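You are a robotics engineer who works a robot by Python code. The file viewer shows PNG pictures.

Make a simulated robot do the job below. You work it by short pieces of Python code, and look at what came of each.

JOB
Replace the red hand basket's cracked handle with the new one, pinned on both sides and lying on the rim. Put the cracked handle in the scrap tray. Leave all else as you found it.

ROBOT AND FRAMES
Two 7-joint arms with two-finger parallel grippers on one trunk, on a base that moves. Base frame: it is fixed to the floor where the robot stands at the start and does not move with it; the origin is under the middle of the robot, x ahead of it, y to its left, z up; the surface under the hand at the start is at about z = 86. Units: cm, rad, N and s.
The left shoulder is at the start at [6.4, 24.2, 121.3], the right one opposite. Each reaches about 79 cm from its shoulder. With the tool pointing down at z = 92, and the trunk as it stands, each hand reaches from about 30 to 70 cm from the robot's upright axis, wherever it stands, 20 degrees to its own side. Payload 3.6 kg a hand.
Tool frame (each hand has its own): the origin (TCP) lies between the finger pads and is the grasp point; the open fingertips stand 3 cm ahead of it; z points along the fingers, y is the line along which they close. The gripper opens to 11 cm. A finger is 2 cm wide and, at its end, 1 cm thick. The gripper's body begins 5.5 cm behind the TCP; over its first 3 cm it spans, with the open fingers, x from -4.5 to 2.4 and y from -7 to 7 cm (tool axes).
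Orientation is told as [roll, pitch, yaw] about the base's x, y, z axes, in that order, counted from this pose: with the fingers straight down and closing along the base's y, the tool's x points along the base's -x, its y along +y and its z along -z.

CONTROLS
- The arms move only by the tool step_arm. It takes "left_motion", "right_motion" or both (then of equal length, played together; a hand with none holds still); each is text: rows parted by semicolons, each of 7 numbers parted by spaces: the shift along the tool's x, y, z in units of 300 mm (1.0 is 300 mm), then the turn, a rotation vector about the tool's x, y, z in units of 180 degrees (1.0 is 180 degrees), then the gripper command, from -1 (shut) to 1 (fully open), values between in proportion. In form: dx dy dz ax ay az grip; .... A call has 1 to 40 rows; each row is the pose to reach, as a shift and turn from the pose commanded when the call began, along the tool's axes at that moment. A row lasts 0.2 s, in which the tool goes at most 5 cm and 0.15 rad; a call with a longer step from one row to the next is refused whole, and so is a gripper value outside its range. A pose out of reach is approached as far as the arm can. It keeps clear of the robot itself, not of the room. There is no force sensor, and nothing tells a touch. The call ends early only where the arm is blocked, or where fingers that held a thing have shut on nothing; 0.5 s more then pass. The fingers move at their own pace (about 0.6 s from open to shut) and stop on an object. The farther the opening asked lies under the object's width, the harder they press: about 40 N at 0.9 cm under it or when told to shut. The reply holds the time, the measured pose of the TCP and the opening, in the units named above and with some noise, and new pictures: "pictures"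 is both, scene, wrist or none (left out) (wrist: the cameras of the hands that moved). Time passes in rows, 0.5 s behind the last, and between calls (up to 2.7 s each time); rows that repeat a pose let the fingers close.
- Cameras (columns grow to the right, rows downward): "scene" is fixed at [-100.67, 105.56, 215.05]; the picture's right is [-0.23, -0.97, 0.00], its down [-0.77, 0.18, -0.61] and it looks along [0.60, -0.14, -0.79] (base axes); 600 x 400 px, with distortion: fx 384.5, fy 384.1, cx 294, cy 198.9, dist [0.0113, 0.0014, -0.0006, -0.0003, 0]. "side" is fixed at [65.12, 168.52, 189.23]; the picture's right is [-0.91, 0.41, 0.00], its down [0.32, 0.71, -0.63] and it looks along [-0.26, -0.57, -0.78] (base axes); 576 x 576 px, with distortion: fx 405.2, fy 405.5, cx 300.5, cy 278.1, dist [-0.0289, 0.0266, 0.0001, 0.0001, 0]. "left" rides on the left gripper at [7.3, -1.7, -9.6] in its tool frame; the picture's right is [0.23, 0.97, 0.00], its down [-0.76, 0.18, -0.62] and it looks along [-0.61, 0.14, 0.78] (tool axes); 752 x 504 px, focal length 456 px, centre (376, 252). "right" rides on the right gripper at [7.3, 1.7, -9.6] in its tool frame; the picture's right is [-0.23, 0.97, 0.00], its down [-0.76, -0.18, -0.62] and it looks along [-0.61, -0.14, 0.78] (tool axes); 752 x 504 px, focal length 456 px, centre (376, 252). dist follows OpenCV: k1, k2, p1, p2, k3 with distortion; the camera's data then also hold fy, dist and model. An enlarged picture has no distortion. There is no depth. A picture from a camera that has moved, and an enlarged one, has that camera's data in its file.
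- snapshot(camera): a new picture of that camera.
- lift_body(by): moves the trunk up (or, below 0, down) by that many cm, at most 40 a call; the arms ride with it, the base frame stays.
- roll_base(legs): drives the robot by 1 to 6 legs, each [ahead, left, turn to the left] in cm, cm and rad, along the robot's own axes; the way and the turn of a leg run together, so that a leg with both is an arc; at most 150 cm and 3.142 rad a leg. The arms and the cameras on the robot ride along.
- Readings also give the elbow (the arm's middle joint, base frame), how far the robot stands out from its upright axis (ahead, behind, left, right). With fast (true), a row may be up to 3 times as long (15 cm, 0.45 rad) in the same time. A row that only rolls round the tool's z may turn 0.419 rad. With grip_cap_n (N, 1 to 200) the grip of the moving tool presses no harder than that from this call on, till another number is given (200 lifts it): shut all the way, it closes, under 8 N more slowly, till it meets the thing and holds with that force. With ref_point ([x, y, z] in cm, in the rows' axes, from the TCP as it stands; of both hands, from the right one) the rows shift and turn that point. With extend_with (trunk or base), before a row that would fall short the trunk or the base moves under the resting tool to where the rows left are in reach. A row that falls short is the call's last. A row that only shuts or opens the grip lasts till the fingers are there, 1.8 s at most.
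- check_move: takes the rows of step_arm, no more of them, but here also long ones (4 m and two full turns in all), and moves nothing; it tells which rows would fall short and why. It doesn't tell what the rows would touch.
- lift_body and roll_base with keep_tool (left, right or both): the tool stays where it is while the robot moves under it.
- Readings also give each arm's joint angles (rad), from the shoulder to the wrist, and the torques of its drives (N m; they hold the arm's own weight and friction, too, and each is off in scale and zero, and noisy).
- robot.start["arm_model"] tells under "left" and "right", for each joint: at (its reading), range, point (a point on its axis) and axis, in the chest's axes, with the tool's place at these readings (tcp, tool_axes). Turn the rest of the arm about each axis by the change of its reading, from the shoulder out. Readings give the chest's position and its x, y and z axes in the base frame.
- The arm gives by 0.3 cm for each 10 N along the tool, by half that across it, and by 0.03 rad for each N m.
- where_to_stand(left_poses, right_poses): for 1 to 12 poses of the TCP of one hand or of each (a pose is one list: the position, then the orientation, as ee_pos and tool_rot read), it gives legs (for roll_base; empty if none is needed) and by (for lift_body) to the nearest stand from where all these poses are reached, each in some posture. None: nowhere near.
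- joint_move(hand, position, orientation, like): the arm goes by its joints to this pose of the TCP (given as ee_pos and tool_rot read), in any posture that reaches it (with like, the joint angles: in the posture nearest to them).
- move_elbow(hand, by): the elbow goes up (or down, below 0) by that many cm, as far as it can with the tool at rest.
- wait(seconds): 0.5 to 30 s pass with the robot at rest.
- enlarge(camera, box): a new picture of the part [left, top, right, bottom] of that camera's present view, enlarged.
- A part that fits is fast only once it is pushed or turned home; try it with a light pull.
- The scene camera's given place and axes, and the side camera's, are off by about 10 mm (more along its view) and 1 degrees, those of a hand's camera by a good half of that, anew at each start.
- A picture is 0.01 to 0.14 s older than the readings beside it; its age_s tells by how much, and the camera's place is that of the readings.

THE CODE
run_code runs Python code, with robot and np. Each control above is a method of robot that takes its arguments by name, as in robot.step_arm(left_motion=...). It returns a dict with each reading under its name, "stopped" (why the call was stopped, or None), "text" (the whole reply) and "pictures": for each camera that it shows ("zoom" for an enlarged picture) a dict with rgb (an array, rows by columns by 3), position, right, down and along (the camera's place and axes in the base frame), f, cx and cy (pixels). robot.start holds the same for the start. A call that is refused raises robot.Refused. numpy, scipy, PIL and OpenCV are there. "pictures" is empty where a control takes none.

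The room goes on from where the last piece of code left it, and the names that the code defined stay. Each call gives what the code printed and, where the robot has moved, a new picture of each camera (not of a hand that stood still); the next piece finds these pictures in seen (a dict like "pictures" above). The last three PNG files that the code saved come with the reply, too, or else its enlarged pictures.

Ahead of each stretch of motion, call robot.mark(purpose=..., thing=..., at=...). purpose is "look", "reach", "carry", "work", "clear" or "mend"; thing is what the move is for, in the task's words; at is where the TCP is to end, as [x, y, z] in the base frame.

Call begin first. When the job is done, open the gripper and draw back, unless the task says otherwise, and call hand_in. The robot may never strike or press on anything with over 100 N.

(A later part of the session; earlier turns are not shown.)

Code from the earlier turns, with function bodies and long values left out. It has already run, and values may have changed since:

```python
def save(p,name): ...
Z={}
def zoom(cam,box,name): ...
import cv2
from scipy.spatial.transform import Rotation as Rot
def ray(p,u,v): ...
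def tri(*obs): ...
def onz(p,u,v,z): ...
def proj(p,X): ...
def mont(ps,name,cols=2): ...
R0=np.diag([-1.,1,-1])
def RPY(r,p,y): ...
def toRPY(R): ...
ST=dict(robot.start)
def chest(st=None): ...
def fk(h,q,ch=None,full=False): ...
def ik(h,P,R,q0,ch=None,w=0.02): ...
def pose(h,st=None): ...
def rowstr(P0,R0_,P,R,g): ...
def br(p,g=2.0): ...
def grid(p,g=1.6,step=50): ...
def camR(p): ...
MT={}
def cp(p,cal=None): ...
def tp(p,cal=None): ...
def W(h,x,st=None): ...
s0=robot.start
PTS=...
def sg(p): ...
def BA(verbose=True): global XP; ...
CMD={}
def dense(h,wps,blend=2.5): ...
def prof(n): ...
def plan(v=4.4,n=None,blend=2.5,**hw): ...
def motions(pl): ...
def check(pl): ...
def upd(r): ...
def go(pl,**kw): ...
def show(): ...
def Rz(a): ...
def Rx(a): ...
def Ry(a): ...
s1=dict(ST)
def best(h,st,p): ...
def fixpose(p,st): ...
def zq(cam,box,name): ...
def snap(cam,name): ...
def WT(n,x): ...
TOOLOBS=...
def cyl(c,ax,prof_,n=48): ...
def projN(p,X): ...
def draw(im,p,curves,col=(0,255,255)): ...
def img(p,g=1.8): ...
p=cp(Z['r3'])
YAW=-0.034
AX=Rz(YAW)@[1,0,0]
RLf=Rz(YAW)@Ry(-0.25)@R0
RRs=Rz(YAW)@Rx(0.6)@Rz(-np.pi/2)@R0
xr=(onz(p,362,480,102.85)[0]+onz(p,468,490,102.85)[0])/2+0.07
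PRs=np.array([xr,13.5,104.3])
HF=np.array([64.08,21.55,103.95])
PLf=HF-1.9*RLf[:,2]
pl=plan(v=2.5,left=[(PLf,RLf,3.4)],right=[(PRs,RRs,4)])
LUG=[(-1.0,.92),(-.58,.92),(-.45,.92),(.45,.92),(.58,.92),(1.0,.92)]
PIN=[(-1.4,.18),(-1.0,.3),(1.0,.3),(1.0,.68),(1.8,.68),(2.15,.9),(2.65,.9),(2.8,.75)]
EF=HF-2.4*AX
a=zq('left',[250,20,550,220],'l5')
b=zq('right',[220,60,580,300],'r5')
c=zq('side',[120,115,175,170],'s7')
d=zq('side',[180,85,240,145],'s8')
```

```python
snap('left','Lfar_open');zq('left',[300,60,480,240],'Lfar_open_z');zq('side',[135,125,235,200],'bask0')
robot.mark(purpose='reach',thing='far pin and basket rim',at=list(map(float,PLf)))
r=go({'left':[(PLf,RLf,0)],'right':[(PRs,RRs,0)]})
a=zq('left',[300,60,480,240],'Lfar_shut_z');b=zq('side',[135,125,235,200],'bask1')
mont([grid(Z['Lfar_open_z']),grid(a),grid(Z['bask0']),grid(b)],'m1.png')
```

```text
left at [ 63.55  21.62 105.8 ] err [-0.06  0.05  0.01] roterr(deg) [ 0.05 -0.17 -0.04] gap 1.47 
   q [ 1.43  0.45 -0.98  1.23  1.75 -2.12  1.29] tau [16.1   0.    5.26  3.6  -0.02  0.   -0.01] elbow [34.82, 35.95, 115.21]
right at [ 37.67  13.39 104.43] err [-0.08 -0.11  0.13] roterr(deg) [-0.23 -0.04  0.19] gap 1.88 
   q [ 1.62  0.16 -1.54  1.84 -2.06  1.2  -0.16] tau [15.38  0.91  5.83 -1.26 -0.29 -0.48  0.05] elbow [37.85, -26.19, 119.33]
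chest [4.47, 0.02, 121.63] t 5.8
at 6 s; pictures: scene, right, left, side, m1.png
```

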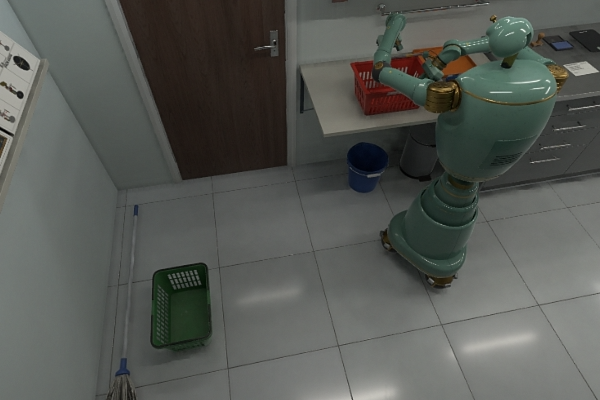

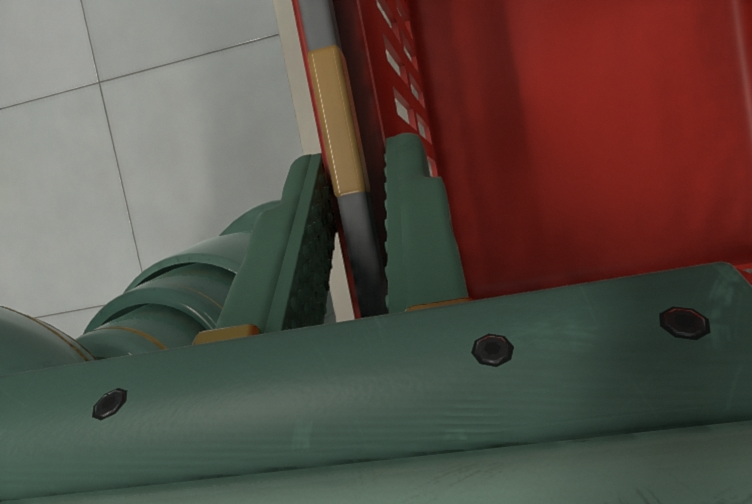

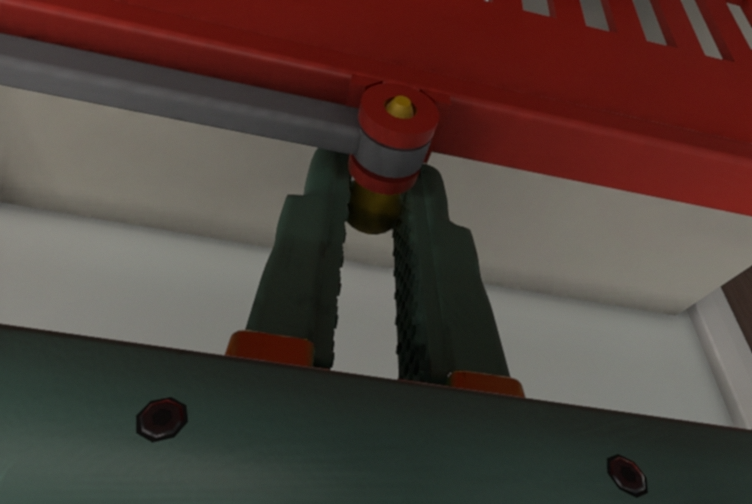

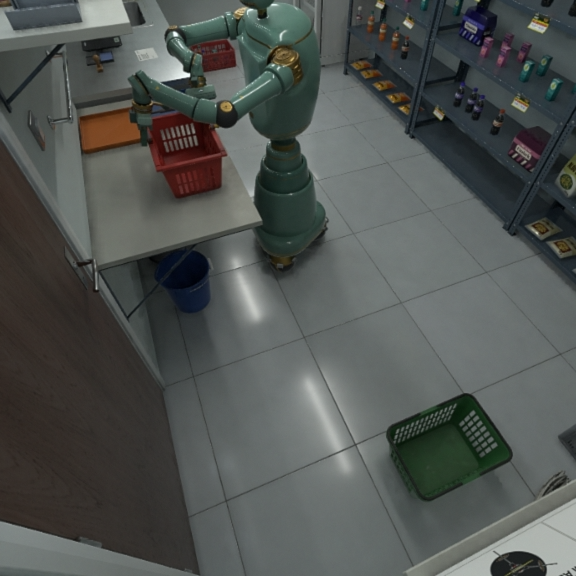

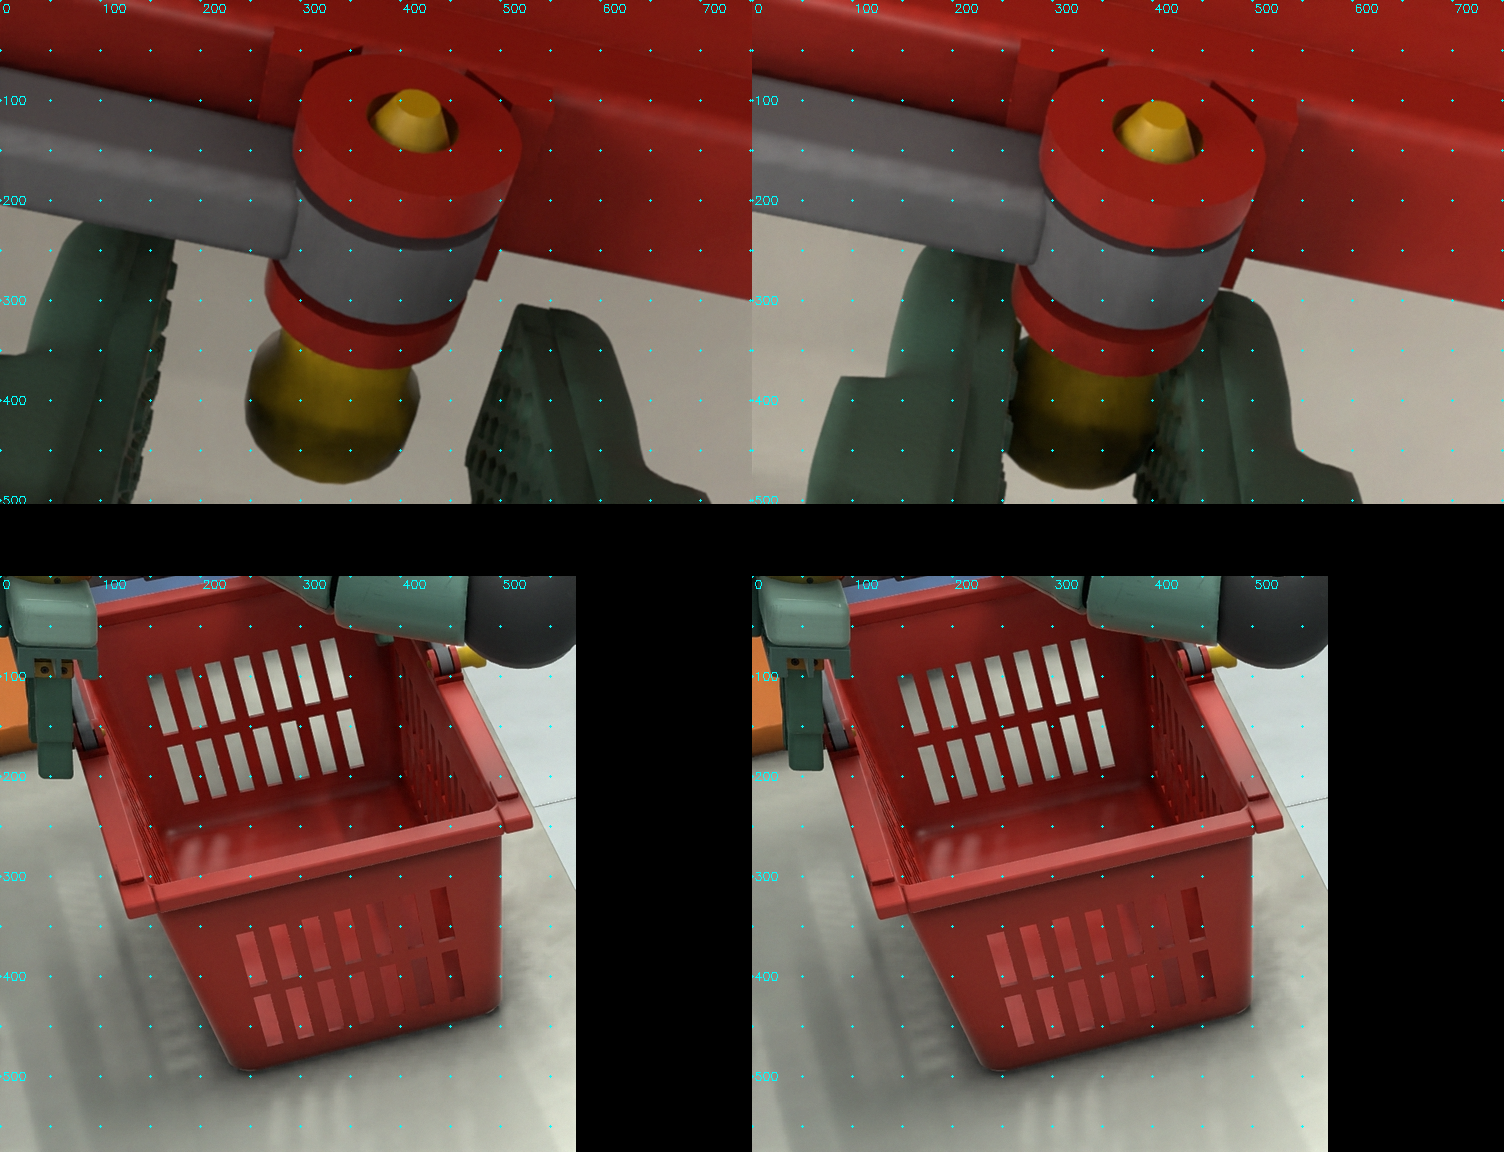

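```python
snap('left','Lfar_shut')
robot.mark(purpose='work',thing='far pin',at=list(map(float,PLf+3.4*AX)))
r=go(plan(v=0.45,left=[(PLf+1.3*AX,RLf,0)]))
a=zq('left',[290,0,510,240],'t1');b=zq('side',[135,125,235,200],'bask2')
mont([grid(a),grid(b)],'m1.png')
```

```text
left at [ 64.93  21.45 105.85] err [ 0.02 -0.07  0.06] roterr(deg) [-0.16  0.18  0.02] gap 1.46 
   q [ 1.45  0.41 -0.97  1.12  1.72 -2.09  1.22] tau [17.66 -0.06  5.34  2.94 -0.56  0.06 -0.08] elbow [35.73, 34.27, 115.69]
right at [ 37.91  13.41 104.27] err [ 0.16 -0.09 -0.03] roterr(deg) [-0.12 -0.23 -0.06] gap 1.88 
   q [ 1.62  0.16 -1.54  1.84 -2.06  1.2  -0.16] tau [15.04 -0.15  5.59  2.08  0.54 -0.17  0.07] elbow [37.85, -26.19, 119.33]
chest [4.49, 0.03, 121.63] t 7.2
at 7 s; pictures: scene, left, side, m1.png
```

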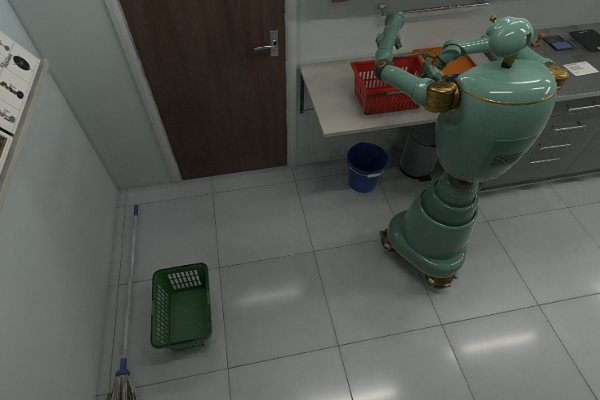

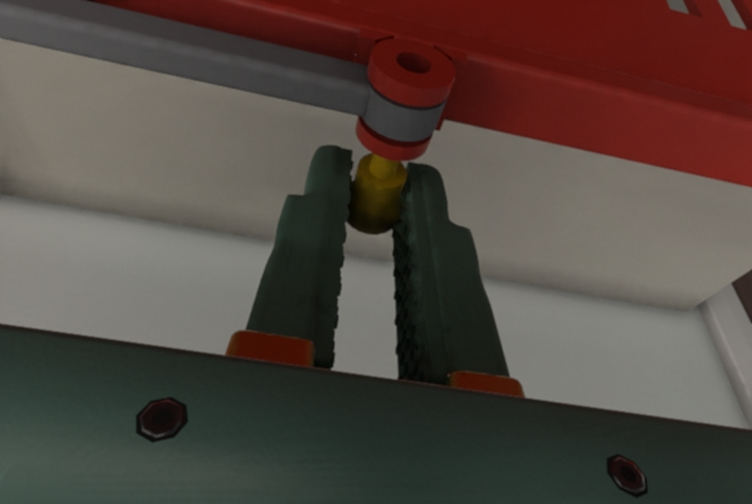

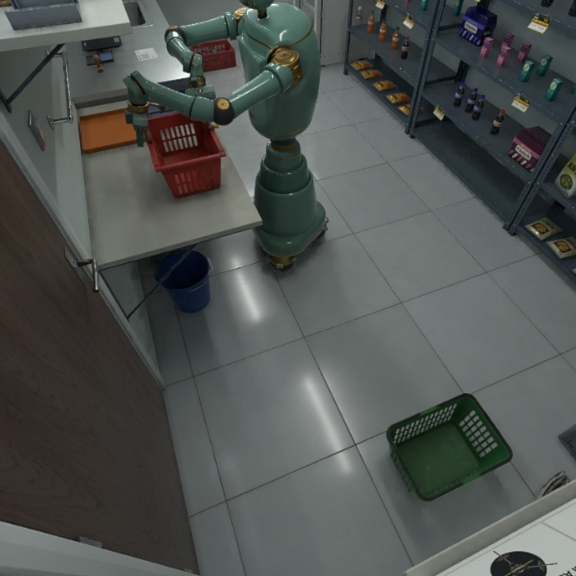

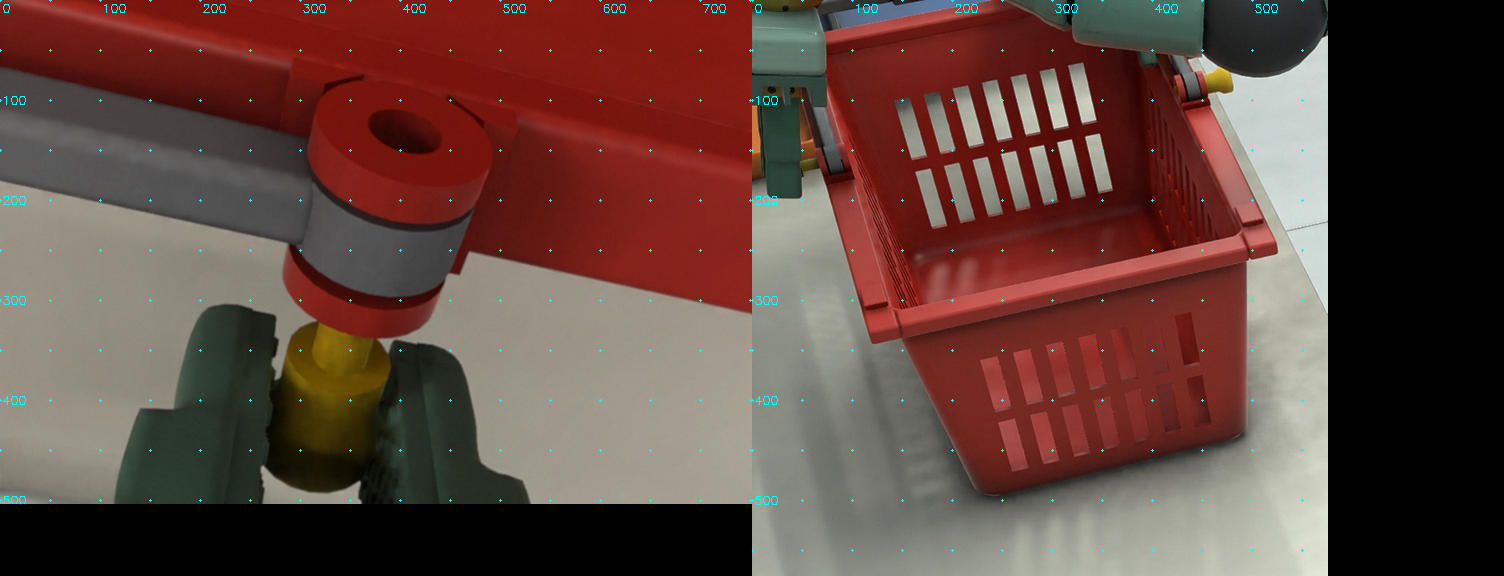

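```python
r=go(plan(v=0.7,left=[(PLf+3.4*AX,RLf,0)]))
snap('left','Lfar_out');a=zq('left',[290,0,510,240],'Lfar_out_z');b=zq('side',[122,120,162,160],'Sfar_out')
mont([grid(a,2.2),grid(b)],'m1.png')
```

```text
left at [ 66.83  21.5  105.82] err [-0.18  0.05  0.03] roterr(deg) [-0.16  0.18  0.02] gap 1.46 
   q [ 1.49  0.34 -0.96  0.96  1.65 -2.03  1.11] tau [16.87  0.38  4.35  4.29 -0.16  0.14  0.01] elbow [36.22, 32.55, 116.78]
right at [ 37.8   13.46 104.23] err [ 0.05 -0.04 -0.07] roterr(deg) [-0.12 -0.14  0.35] gap 1.88 
   q [ 1.62  0.16 -1.54  1.84 -2.06  1.2  -0.16] tau [14.99  0.86  5.81  0.35  0.17 -0.34  0.04] elbow [37.85, -26.19, 119.33]
chest [4.49, 0.02, 121.63] t 8.3
at 8 s; pictures: scene, left, side, m1.png
```

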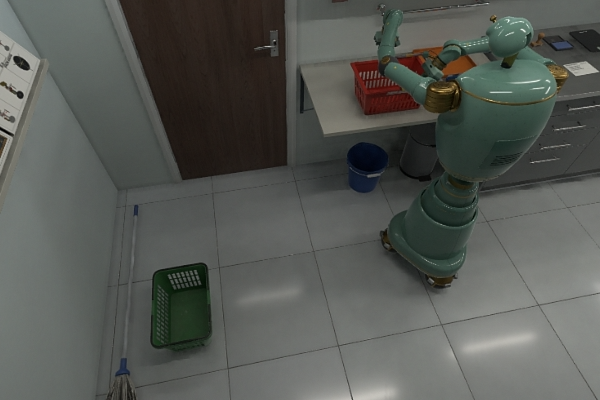

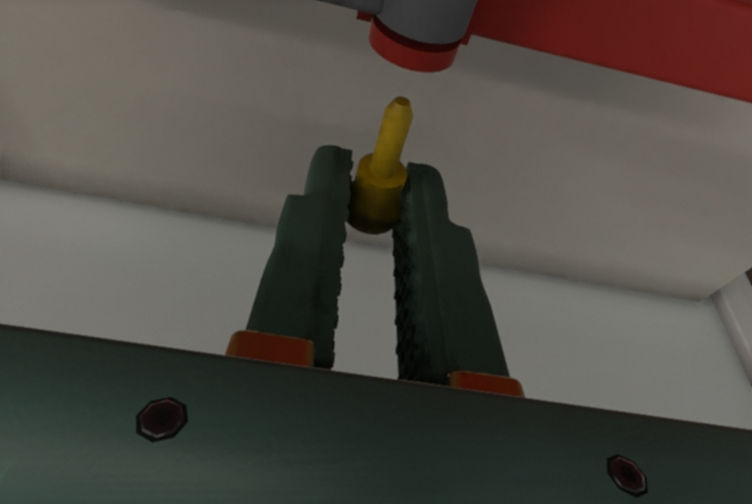

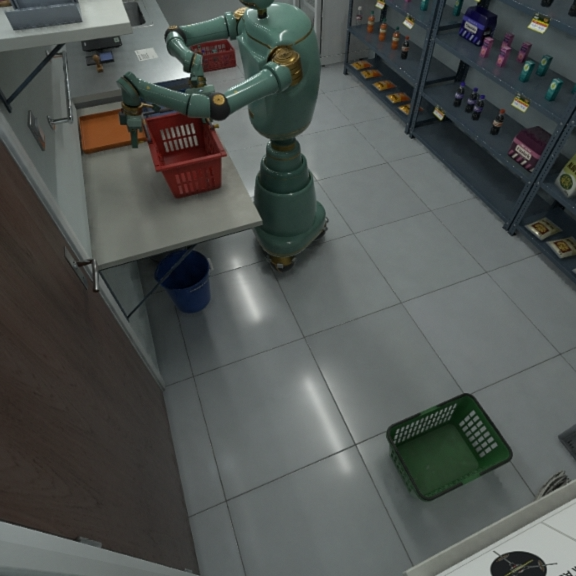

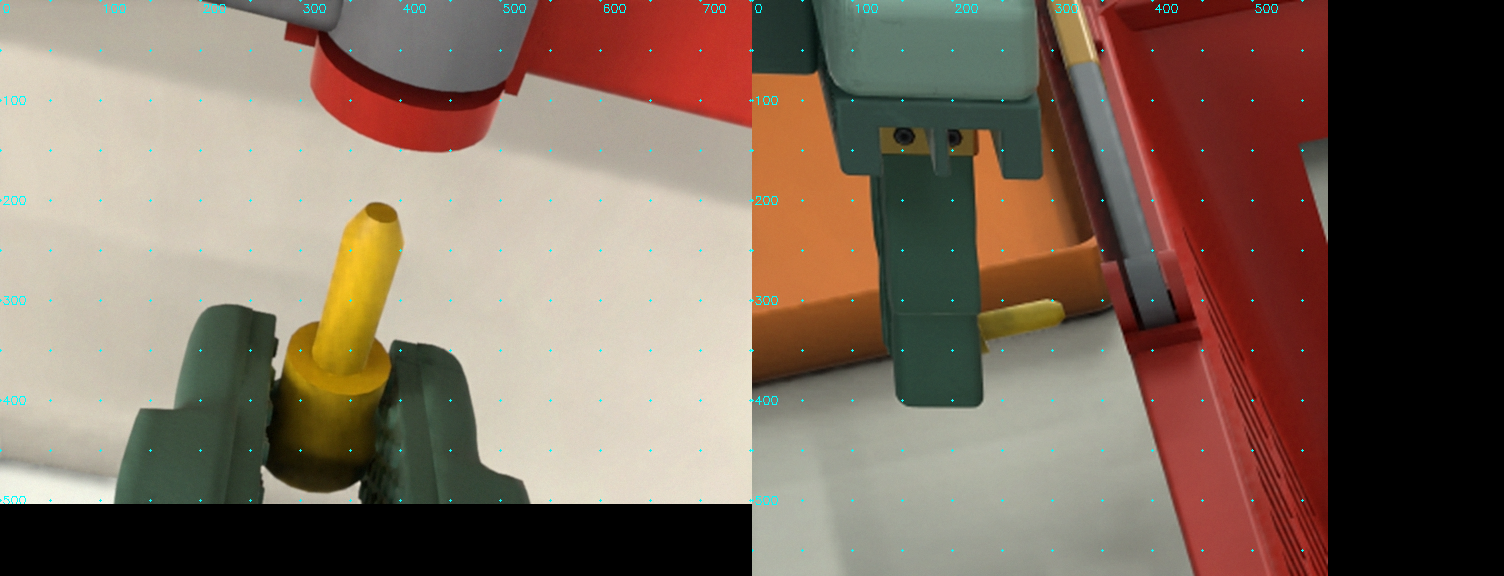

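```python
HS=np.array([55.,50.,86.0+1.31+0.13]);PS=HS-1.9*RLf[:,2]
pl=plan(left=[([66.5,25,110.5],RLf,0),([57,49,110.5],RLf,0),([PS[0],50,103],RLf,0),(PS+[0,0,1.5],RLf,0)],blend=3)
pl['left']+= [(PS+[0,0,0.7],RLf,0),(PS+[0,0,0.25],RLf,0),(PS,RLf,0)]
check(pl)
q=np.array(ST['left_joint angles'])
for P,R,g in pl['left'][::2]:
    q,e,m=ik('left',P,R,q);print(P,round(e,2),round(m,2),fk('left',q,full=True)[2][3])
```

```text
18 rows: every row is in reach
[ 66.91  22.17 106.74] 0.0 0.75 [ 36.31  32.6  117.28]
[ 65.95  26.26 110.23] 0.0 0.71 [ 35.56  35.36 118.73]
[ 62.97  33.92 110.5 ] 0.0 0.66 [ 32.46  41.24 117.93]
[ 59.89  41.69 110.5 ] 0.0 0.65 [ 28.84  45.71 117.57]
[ 56.88  48.57 109.46] 0.0 0.7 [ 25.3   48.79 117.11]
[ 54.67  49.94 102.09] 0.0 0.95 [ 21.7   50.57 114.27]
[54.53 50.01 94.36] 0.0 1.18 [ 20.9   50.12 111.5 ]
[54.53 50.02 90.78] 0.0 1.22 [ 20.9   49.57 110.15]
[54.53 50.02 89.53] 0.0 1.2 [ 20.94  49.32 109.67]
at 8 s; pictures: scene, side
```

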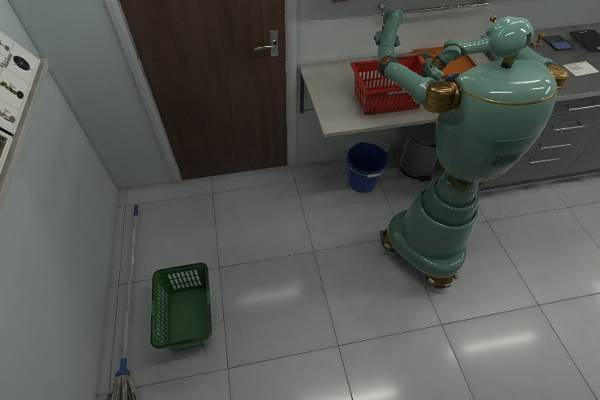

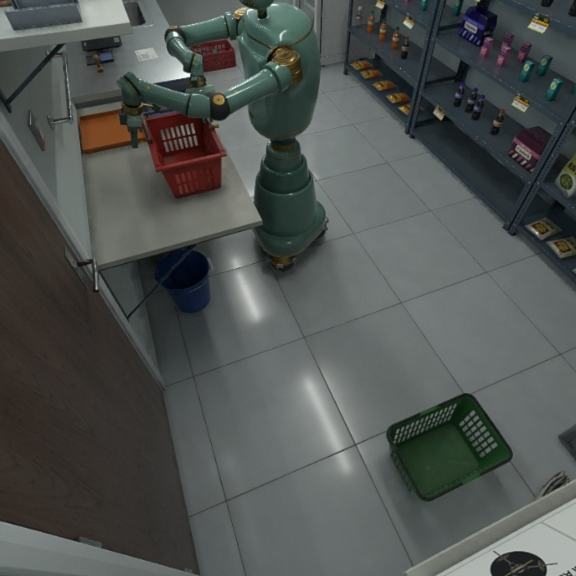

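```python
robot.mark(purpose='carry',thing='far pin',at=list(map(float,PS)))
r=go(pl)
u=proj(cp(Z['Sside']),HS);a=zq('left',[290,60,510,260],'t1');b=zq('side',[u[0]-22,u[1]-25,u[0]+22,u[1]+19],'t2')
mont([grid(a,2.2),grid(b)],'m1.png')
```

```text
left at [54.4  50.07 89.21] err [-0.13  0.05 -0.07] roterr(deg) [ 0.    0.06 -0.  ] gap 1.46 
   q [ 0.86  0.98 -0.67  1.23  1.58 -1.58  0.48] tau [11.07  8.81  5.53  3.81 -0.03  0.18  0.02] elbow [20.64, 49.14, 108.52]
right at [ 37.75  13.45 104.23] err [ 0.   -0.05 -0.07] roterr(deg) [-0.12 -0.14  0.35] gap 1.88 
   q [ 1.62  0.16 -1.54  1.84 -2.06  1.2  -0.16] tau [15.77  0.62  6.17 -0.73 -0.15 -0.48  0.09] elbow [37.85, -26.19, 119.33]
chest [4.45, 0.04, 121.66] t 12.2
at 12 s; pictures: scene, left, side, m1.png
```

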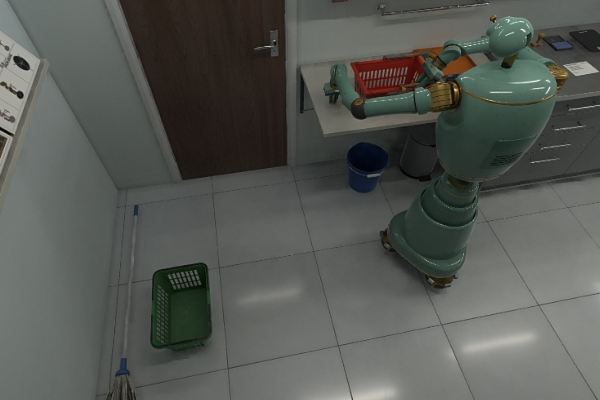

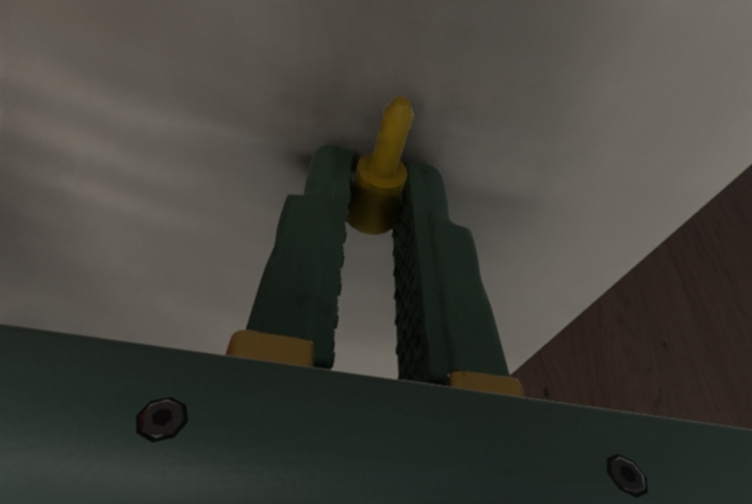

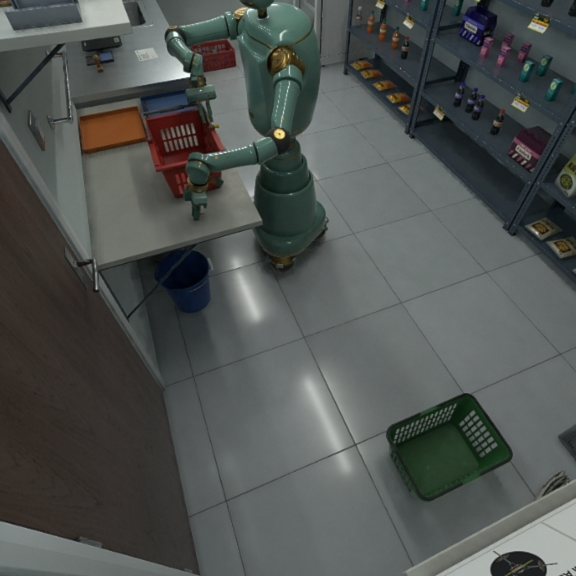

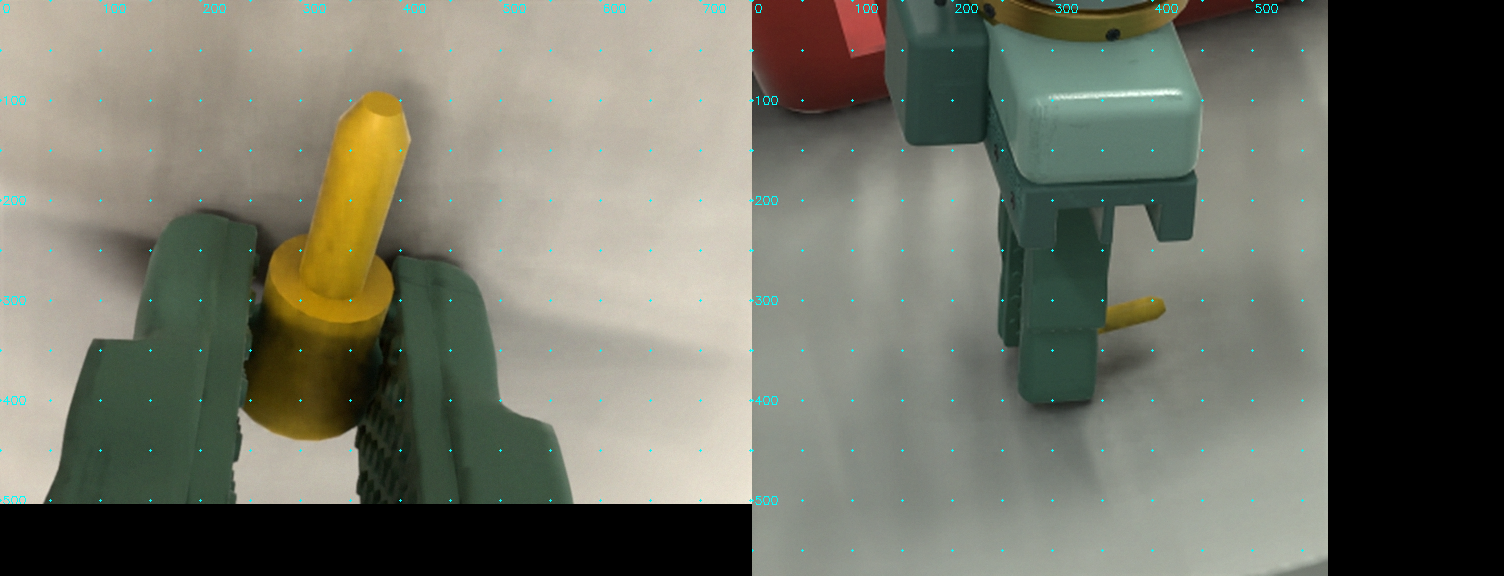

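```python
robot.mark(purpose='clear',thing='far pin',at=list(map(float,PS)))
r=go({'left':[(PS,RLf,2.5)]})
a=zq('left',[290,60,510,260],'pinT1');b=zq('side',[u[0]-22,u[1]-25,u[0]+22,u[1]+19],'pinT2');c=zq('side',[196,108,232,144],'b2');d=zq('scene',[390,62,450,102],'d2')
mont([grid(a,2.2),grid(b),grid(c),grid(d)],'m1.png')
```

```text
left at [54.47 50.   89.43] err [-0.06 -0.02  0.15] roterr(deg) [-0.05  0.17 -0.01] gap 2.46 
   q [ 0.86  0.98 -0.67  1.23  1.58 -1.58  0.49] tau [11.47  7.92  5.39  3.59  0.07  0.11 -0.02] elbow [20.64, 49.14, 108.52]
right at [ 37.75  13.45 104.23] err [ 0.   -0.05 -0.07] roterr(deg) [-0.12 -0.14  0.35] gap 1.88 
   q [ 1.62  0.16 -1.54  1.84 -2.06  1.2  -0.16] tau [15.39  0.73  5.96 -0.7  -0.1  -0.46  0.08] elbow [37.85, -26.19, 119.33]
chest [4.45, 0.03, 121.66] t 12.7
at 13 s; pictures: scene, left, side, m1.png
```

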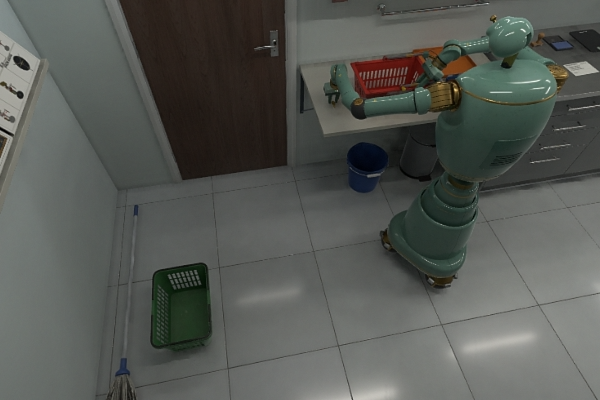

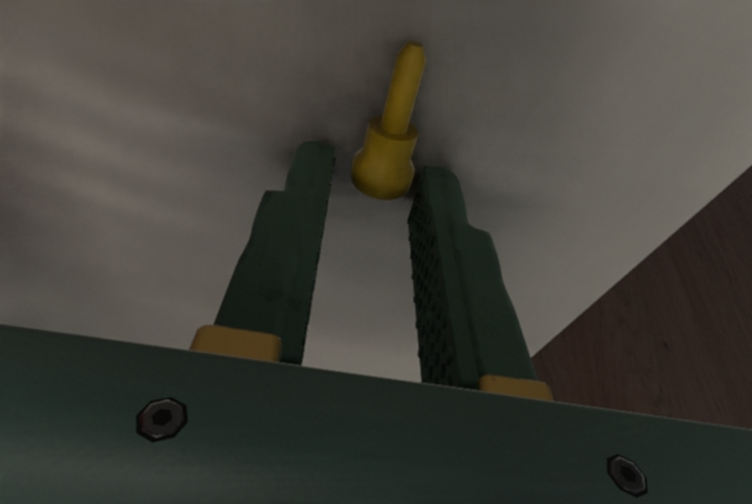

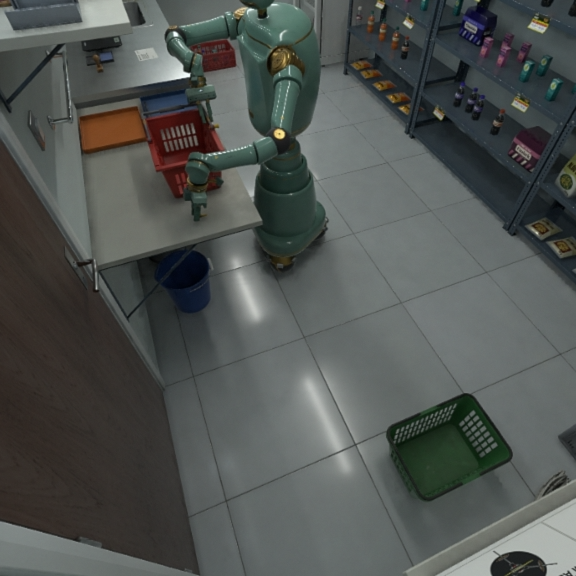

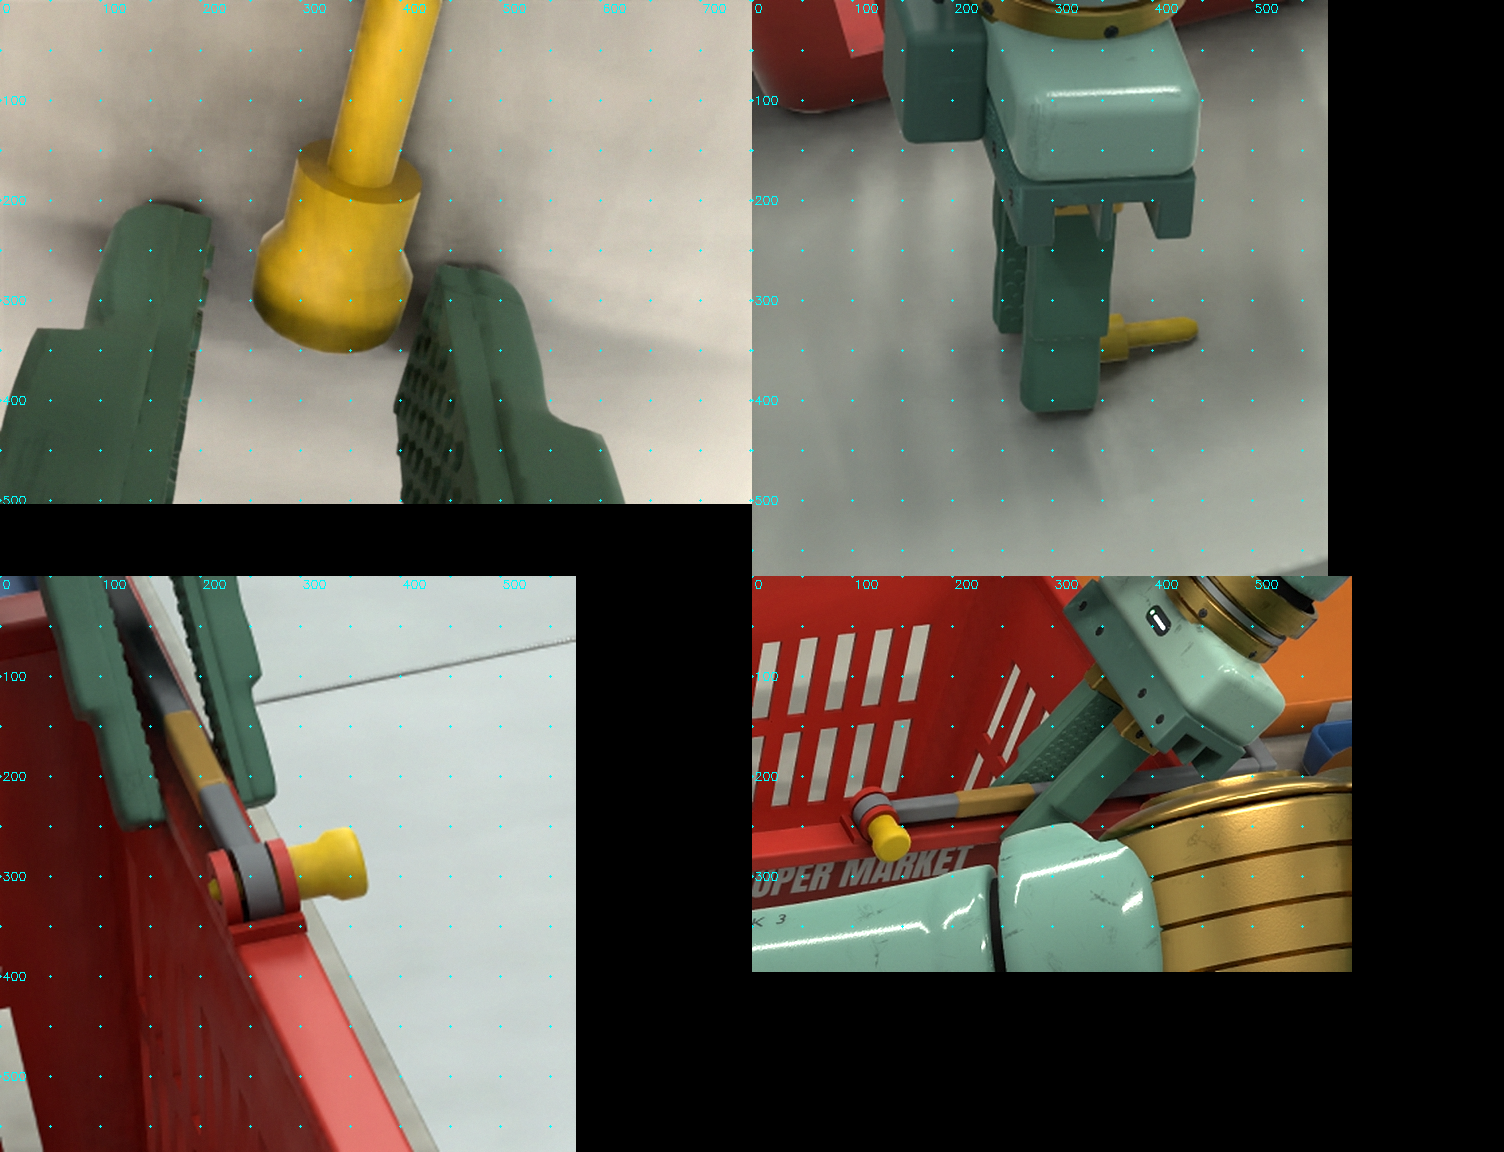

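```python
snap('left','pinT0');zq('left',[290,20,510,220],'pinT3')
print('near head',tri((cp(Z['b2']),345,287),(cp(Z['d2']),138,266)),'eye',tri((cp(Z['b2']),256,307),(cp(Z['d2']),121,234)))
BOX=[((-1,1),(-3.5,3.5),(-5.5,3)),((-2.4,2.4),(-6,6),(-11,-5.5)),((-4.5,-2.4),(-3,3),(-11.5,-7)),((-3.6,3.6),(-3.6,3.6),(-16,-11)),((-4.5,4.5),(-4.5,4.5),(-24,-16))]
def cloud(h,P,R):
    s_=-1 if h=='left' else 1;pts=[]
    for b in BOX+[((6.3,10),(s_*1.9-1.5,s_*1.9+1.5),(-12.5,-8.8)),((3,8),(s_*1.3-.6,s_*1.3+.6),(-14.5,-11))]:
        g=np.meshgrid(*[np.linspace(a,c,int(abs(c-a)/.7)+2) for a,c in b]);pts.append(np.c_[g[0].ravel(),g[1].ravel(),g[2].ravel()])
    return P+np.concatenate(pts)@R.T
from scipy.spatial import cKDTree
T=cKDTree(cloud('right',PRs,RRs))
HN=np.array([35.55,22.55,104.05])
for pit in (0.1,0.2,0.3):
  for rol in (0,-0.12):
    RLn=Rz(YAW)@Rx(rol)@Ry(pit)@R0;PLn=HN-1.9*RLn[:,2]
    pl=plan(left=[([PS[0],50,107],RLf,3.4),([50,44,111],RLf,3.4),(PLn+[0,1,5],RLn,3.4),(PLn,RLn,3.4),(PLn-3.4*AX,RLn,3.4)],blend=1)
    q=np.array(ST['left_joint angles']);mm=9
    for P,R,g in pl['left']: q,e,m=ik('left',P,R,q);mm=min(mm,m)
    print(pit,rol,'clear',T.query(cloud('left',PLn,RLn))[0].min().round(2),q,round(e,2),round(mm,2),fk('left',q,full=True)[2][3]);check(pl)
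```

```text
near head (array([ 35.62,  22.52, 104.05]), [0.03, 0.03]) eye (array([ 37.98,  22.46, 104.1 ]), [0.11, 0.11])
0.1 0 clear 0.26 [ 1.53  1.02 -1.25  2.37  2.54 -2.23  2.12] 0.0 0.14 [ 24.84  49.4  119.27]
17 rows: every row is in reach
0.1 -0.12 clear 1.25 [ 1.41  1.1  -1.12  2.37  2.49 -2.13  1.97] 0.0 0.15 [ 22.66  50.72 118.04]
17 rows: every row is in reach
0.2 0 clear 0.31 [ 1.56  1.   -1.3   2.29  2.63 -2.26  2.1 ] 0.0 0.09 [ 25.5   48.92 119.62]
17 rows: every row is in reach
0.2 -0.12 clear 1.22 [ 1.45  1.07 -1.18  2.29  2.59 -2.17  1.96] 0.0 0.11 [ 23.54  50.2  118.33]
17 rows: every row is in reach
0.3 0 clear 0.28 [ 1.59  0.98 -1.36  2.22  2.71 -2.28  2.08] 0.0 0.0 [ 26.17  48.41 119.98]
17 rows: every row is in reach
0.3 -0.12 clear 1.22 [ 1.49  1.04 -1.24  2.21  2.69 -2.21  1.95] 0.0 0.02 [ 24.42  49.64 118.65]
17 rows: every row is in reach
at 13 s; pictures: scene, side, 094_zoom.png
```

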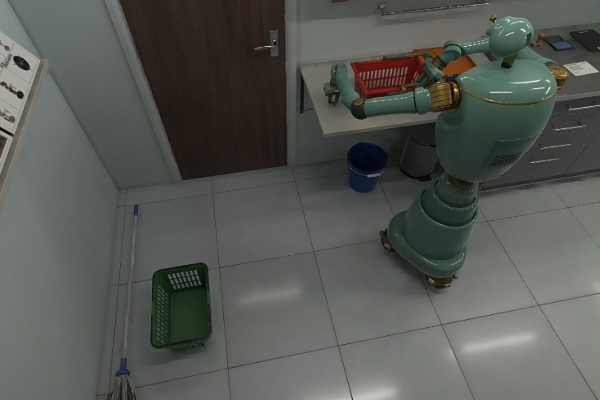

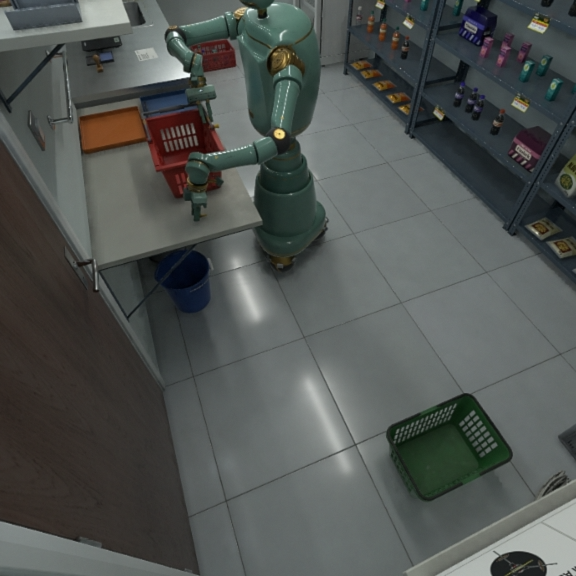

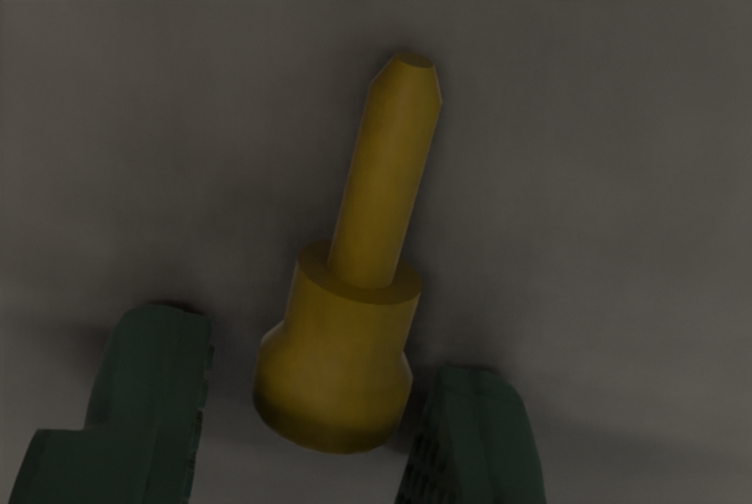

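```python
HN=np.array([35.58,22.53,104.05])
RLn=Rz(YAW)@Rx(-0.28)@Ry(0.12)@R0;PLn=HN-1.9*RLn[:,2]
PLnh=PLn+[-0.2,1.0,3.6]
pl=plan(left=[(PS+[0,0,3],RLf,2.5),([PS[0],50,107],RLf,3.4),([50,44,111.5],RLf,3.4),(PLnh+[0.5,3,2],RLn,3.4),(PLnh,RLn,3.4)],blend=2.5)
print(min(T.query(cloud('left',P,R))[0].min() for P,R,g in pl['left']),T.query(cloud('left',PLn,RLn))[0].min())
check(pl)
robot.mark(purpose='reach',thing='near pin',at=list(map(float,PLn)))
r=go(pl)
EN=HN+2.4*AX
a=zq('left',[260,80,500,300],'n1');b=zq('side',[185,85,245,145],'t2');c=zq('side',[u[0]-22,u[1]-25,u[0]+22,u[1]+19],'pinT4');uu=proj(cp(Z['Sscene']),HS);d=zq('scene',[uu[0]-24,uu[1]-16,uu[0]+24,uu[1]+16],'pinT5')
mont([draw(draw(grid(a),cp(a),cyl(EN,-AX,LUG)),cp(a),cyl(EN,-AX,PIN[3:]),(0,0,255)),grid(b),grid(c),grid(d)],'m1.png')
```

```text
3.0595610190553093 3.0936607767694384
15 rows: every row is in reach
left at [ 35.35  24.04 109.53] err [-0.28 -0.    0.07] roterr(deg) [0.06 0.15 0.13] gap 3.44 
   q [ 1.41  1.13 -1.    2.2   2.63 -2.12  1.79] tau [ 8.81  2.31  5.66 -0.12  0.26  0.23 -0.06] elbow [21.53, 51.2, 118.55]
right at [ 37.76  13.46 104.23] err [ 0.01 -0.04 -0.07] roterr(deg) [-0.12 -0.14  0.35] gap 1.88 
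   q [ 1.62  0.16 -1.54  1.84 -2.06  1.2  -0.16] tau [15.01  0.86  5.68 -0.54 -0.06 -0.51  0.12] elbow [37.85, -26.19, 119.33]
chest [4.58, -0.01, 121.47] t 16.1
at 16 s; pictures: scene, left, side, m1.png
```

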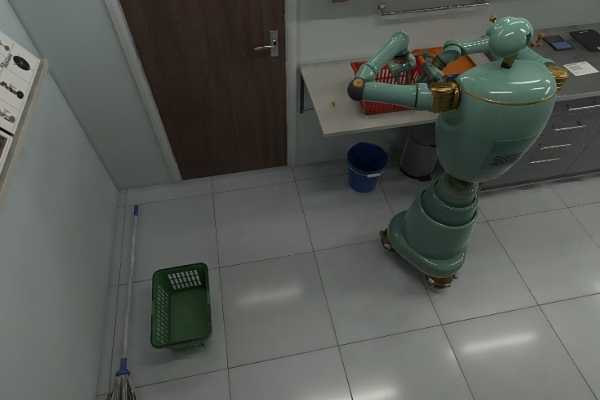

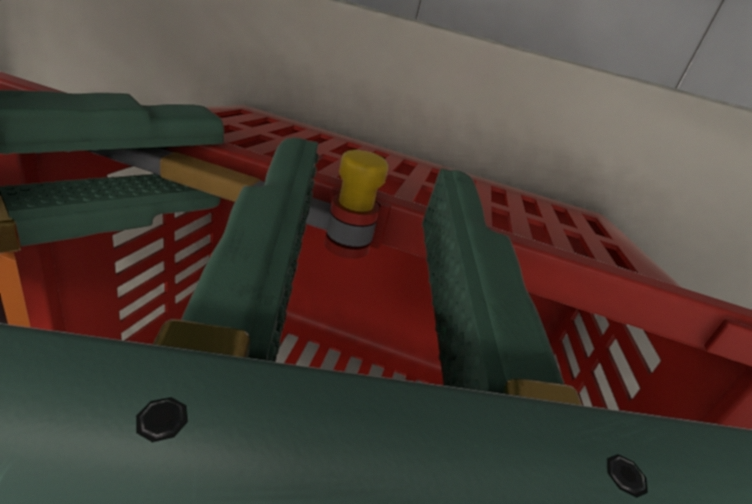

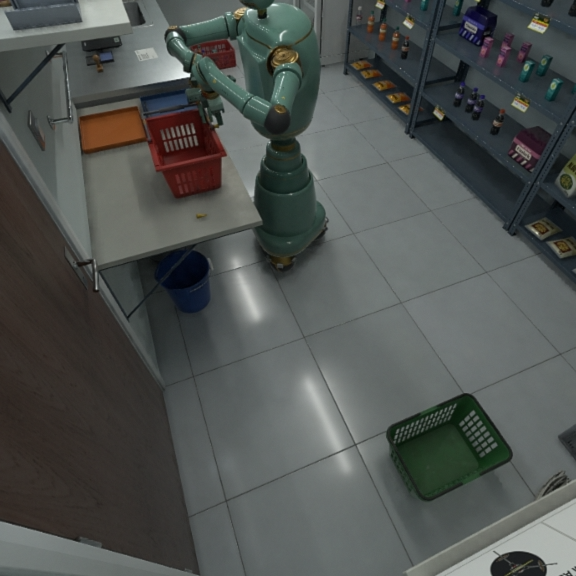

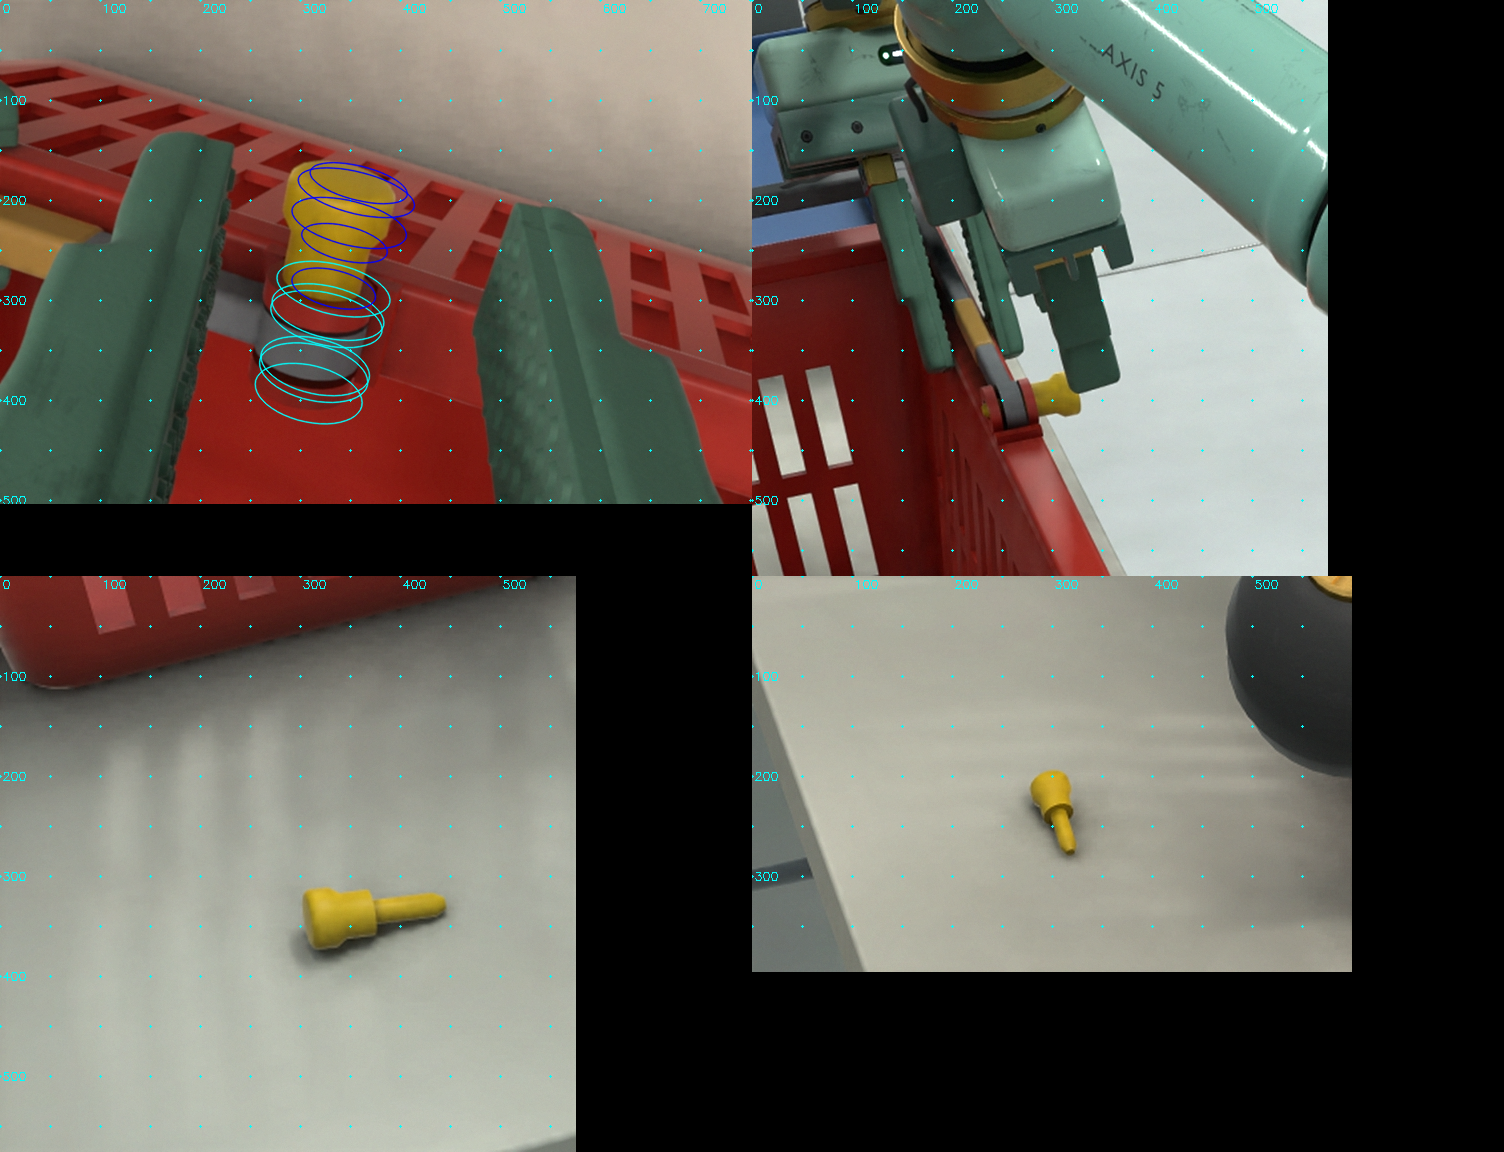

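```python
X,e=tri((cp(Z['n1']),339,207),(cp(Z['b2']),345,287));print(X,e)
o,d_=ray(cp(Z['n1']),339,207);X=o+d_*((X-o)@d_);print(X,'tool best - cmd',Z['n1']['tool'][0]-CMD['left'][0])
HN=X-0.5*(Z['n1']['tool'][0]-CMD['left'][0]);print(HN)
assert np.linalg.norm(HN-[35.58,22.53,104.05])<0.45
PLn=HN-1.9*RLn[:,2]
r=go(plan(v=1.8,left=[(PLn,RLn,3.0)]))
EN=HN+2.4*AX
a=zq('left',[260,130,500,350],'Lnear_open_z');b=zq('side',[190,100,240,150],'t2');snap('left','Lnear_open')
ht=np.array([0,0,1.9]);axt=RLn.T@AX
mont([draw(draw(grid(a),tp(a),cyl(ht+2.4*axt,-axt,LUG)),tp(a),cyl(ht+2.4*axt,-axt,PIN[3:]),(0,0,255)),grid(b),grid(a)],'m1.png')
```

```text
[ 35.62  22.32 103.94] [0.06, 0.06]
[ 35.67  22.3  103.97] tool best - cmd [-0.23  0.    0.03]
[ 35.79  22.3  103.95]
left at [ 35.96  22.89 105.67] err [-0.07  0.08 -0.09] roterr(deg) [0.01 0.15 0.13] gap 3.1 
   q [ 1.3   1.09 -1.01  2.21  2.48 -2.04  1.74] tau [ 9.04  2.23  5.72  0.35  0.23  0.24 -0.04] elbow [22.05, 50.62, 115.94]
right at [ 37.76  13.46 104.23] err [ 0.01 -0.04 -0.07] roterr(deg) [-0.12 -0.14  0.35] gap 1.88 
   q [ 1.62  0.16 -1.54  1.84 -2.06  1.2  -0.16] tau [15.62  0.52  5.84 -0.82 -0.09 -0.36  0.1 ] elbow [37.85, -26.19, 119.33]
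chest [4.57, -0.01, 121.47] t 17.0
at 17 s; pictures: scene, left, side, m1.png
```

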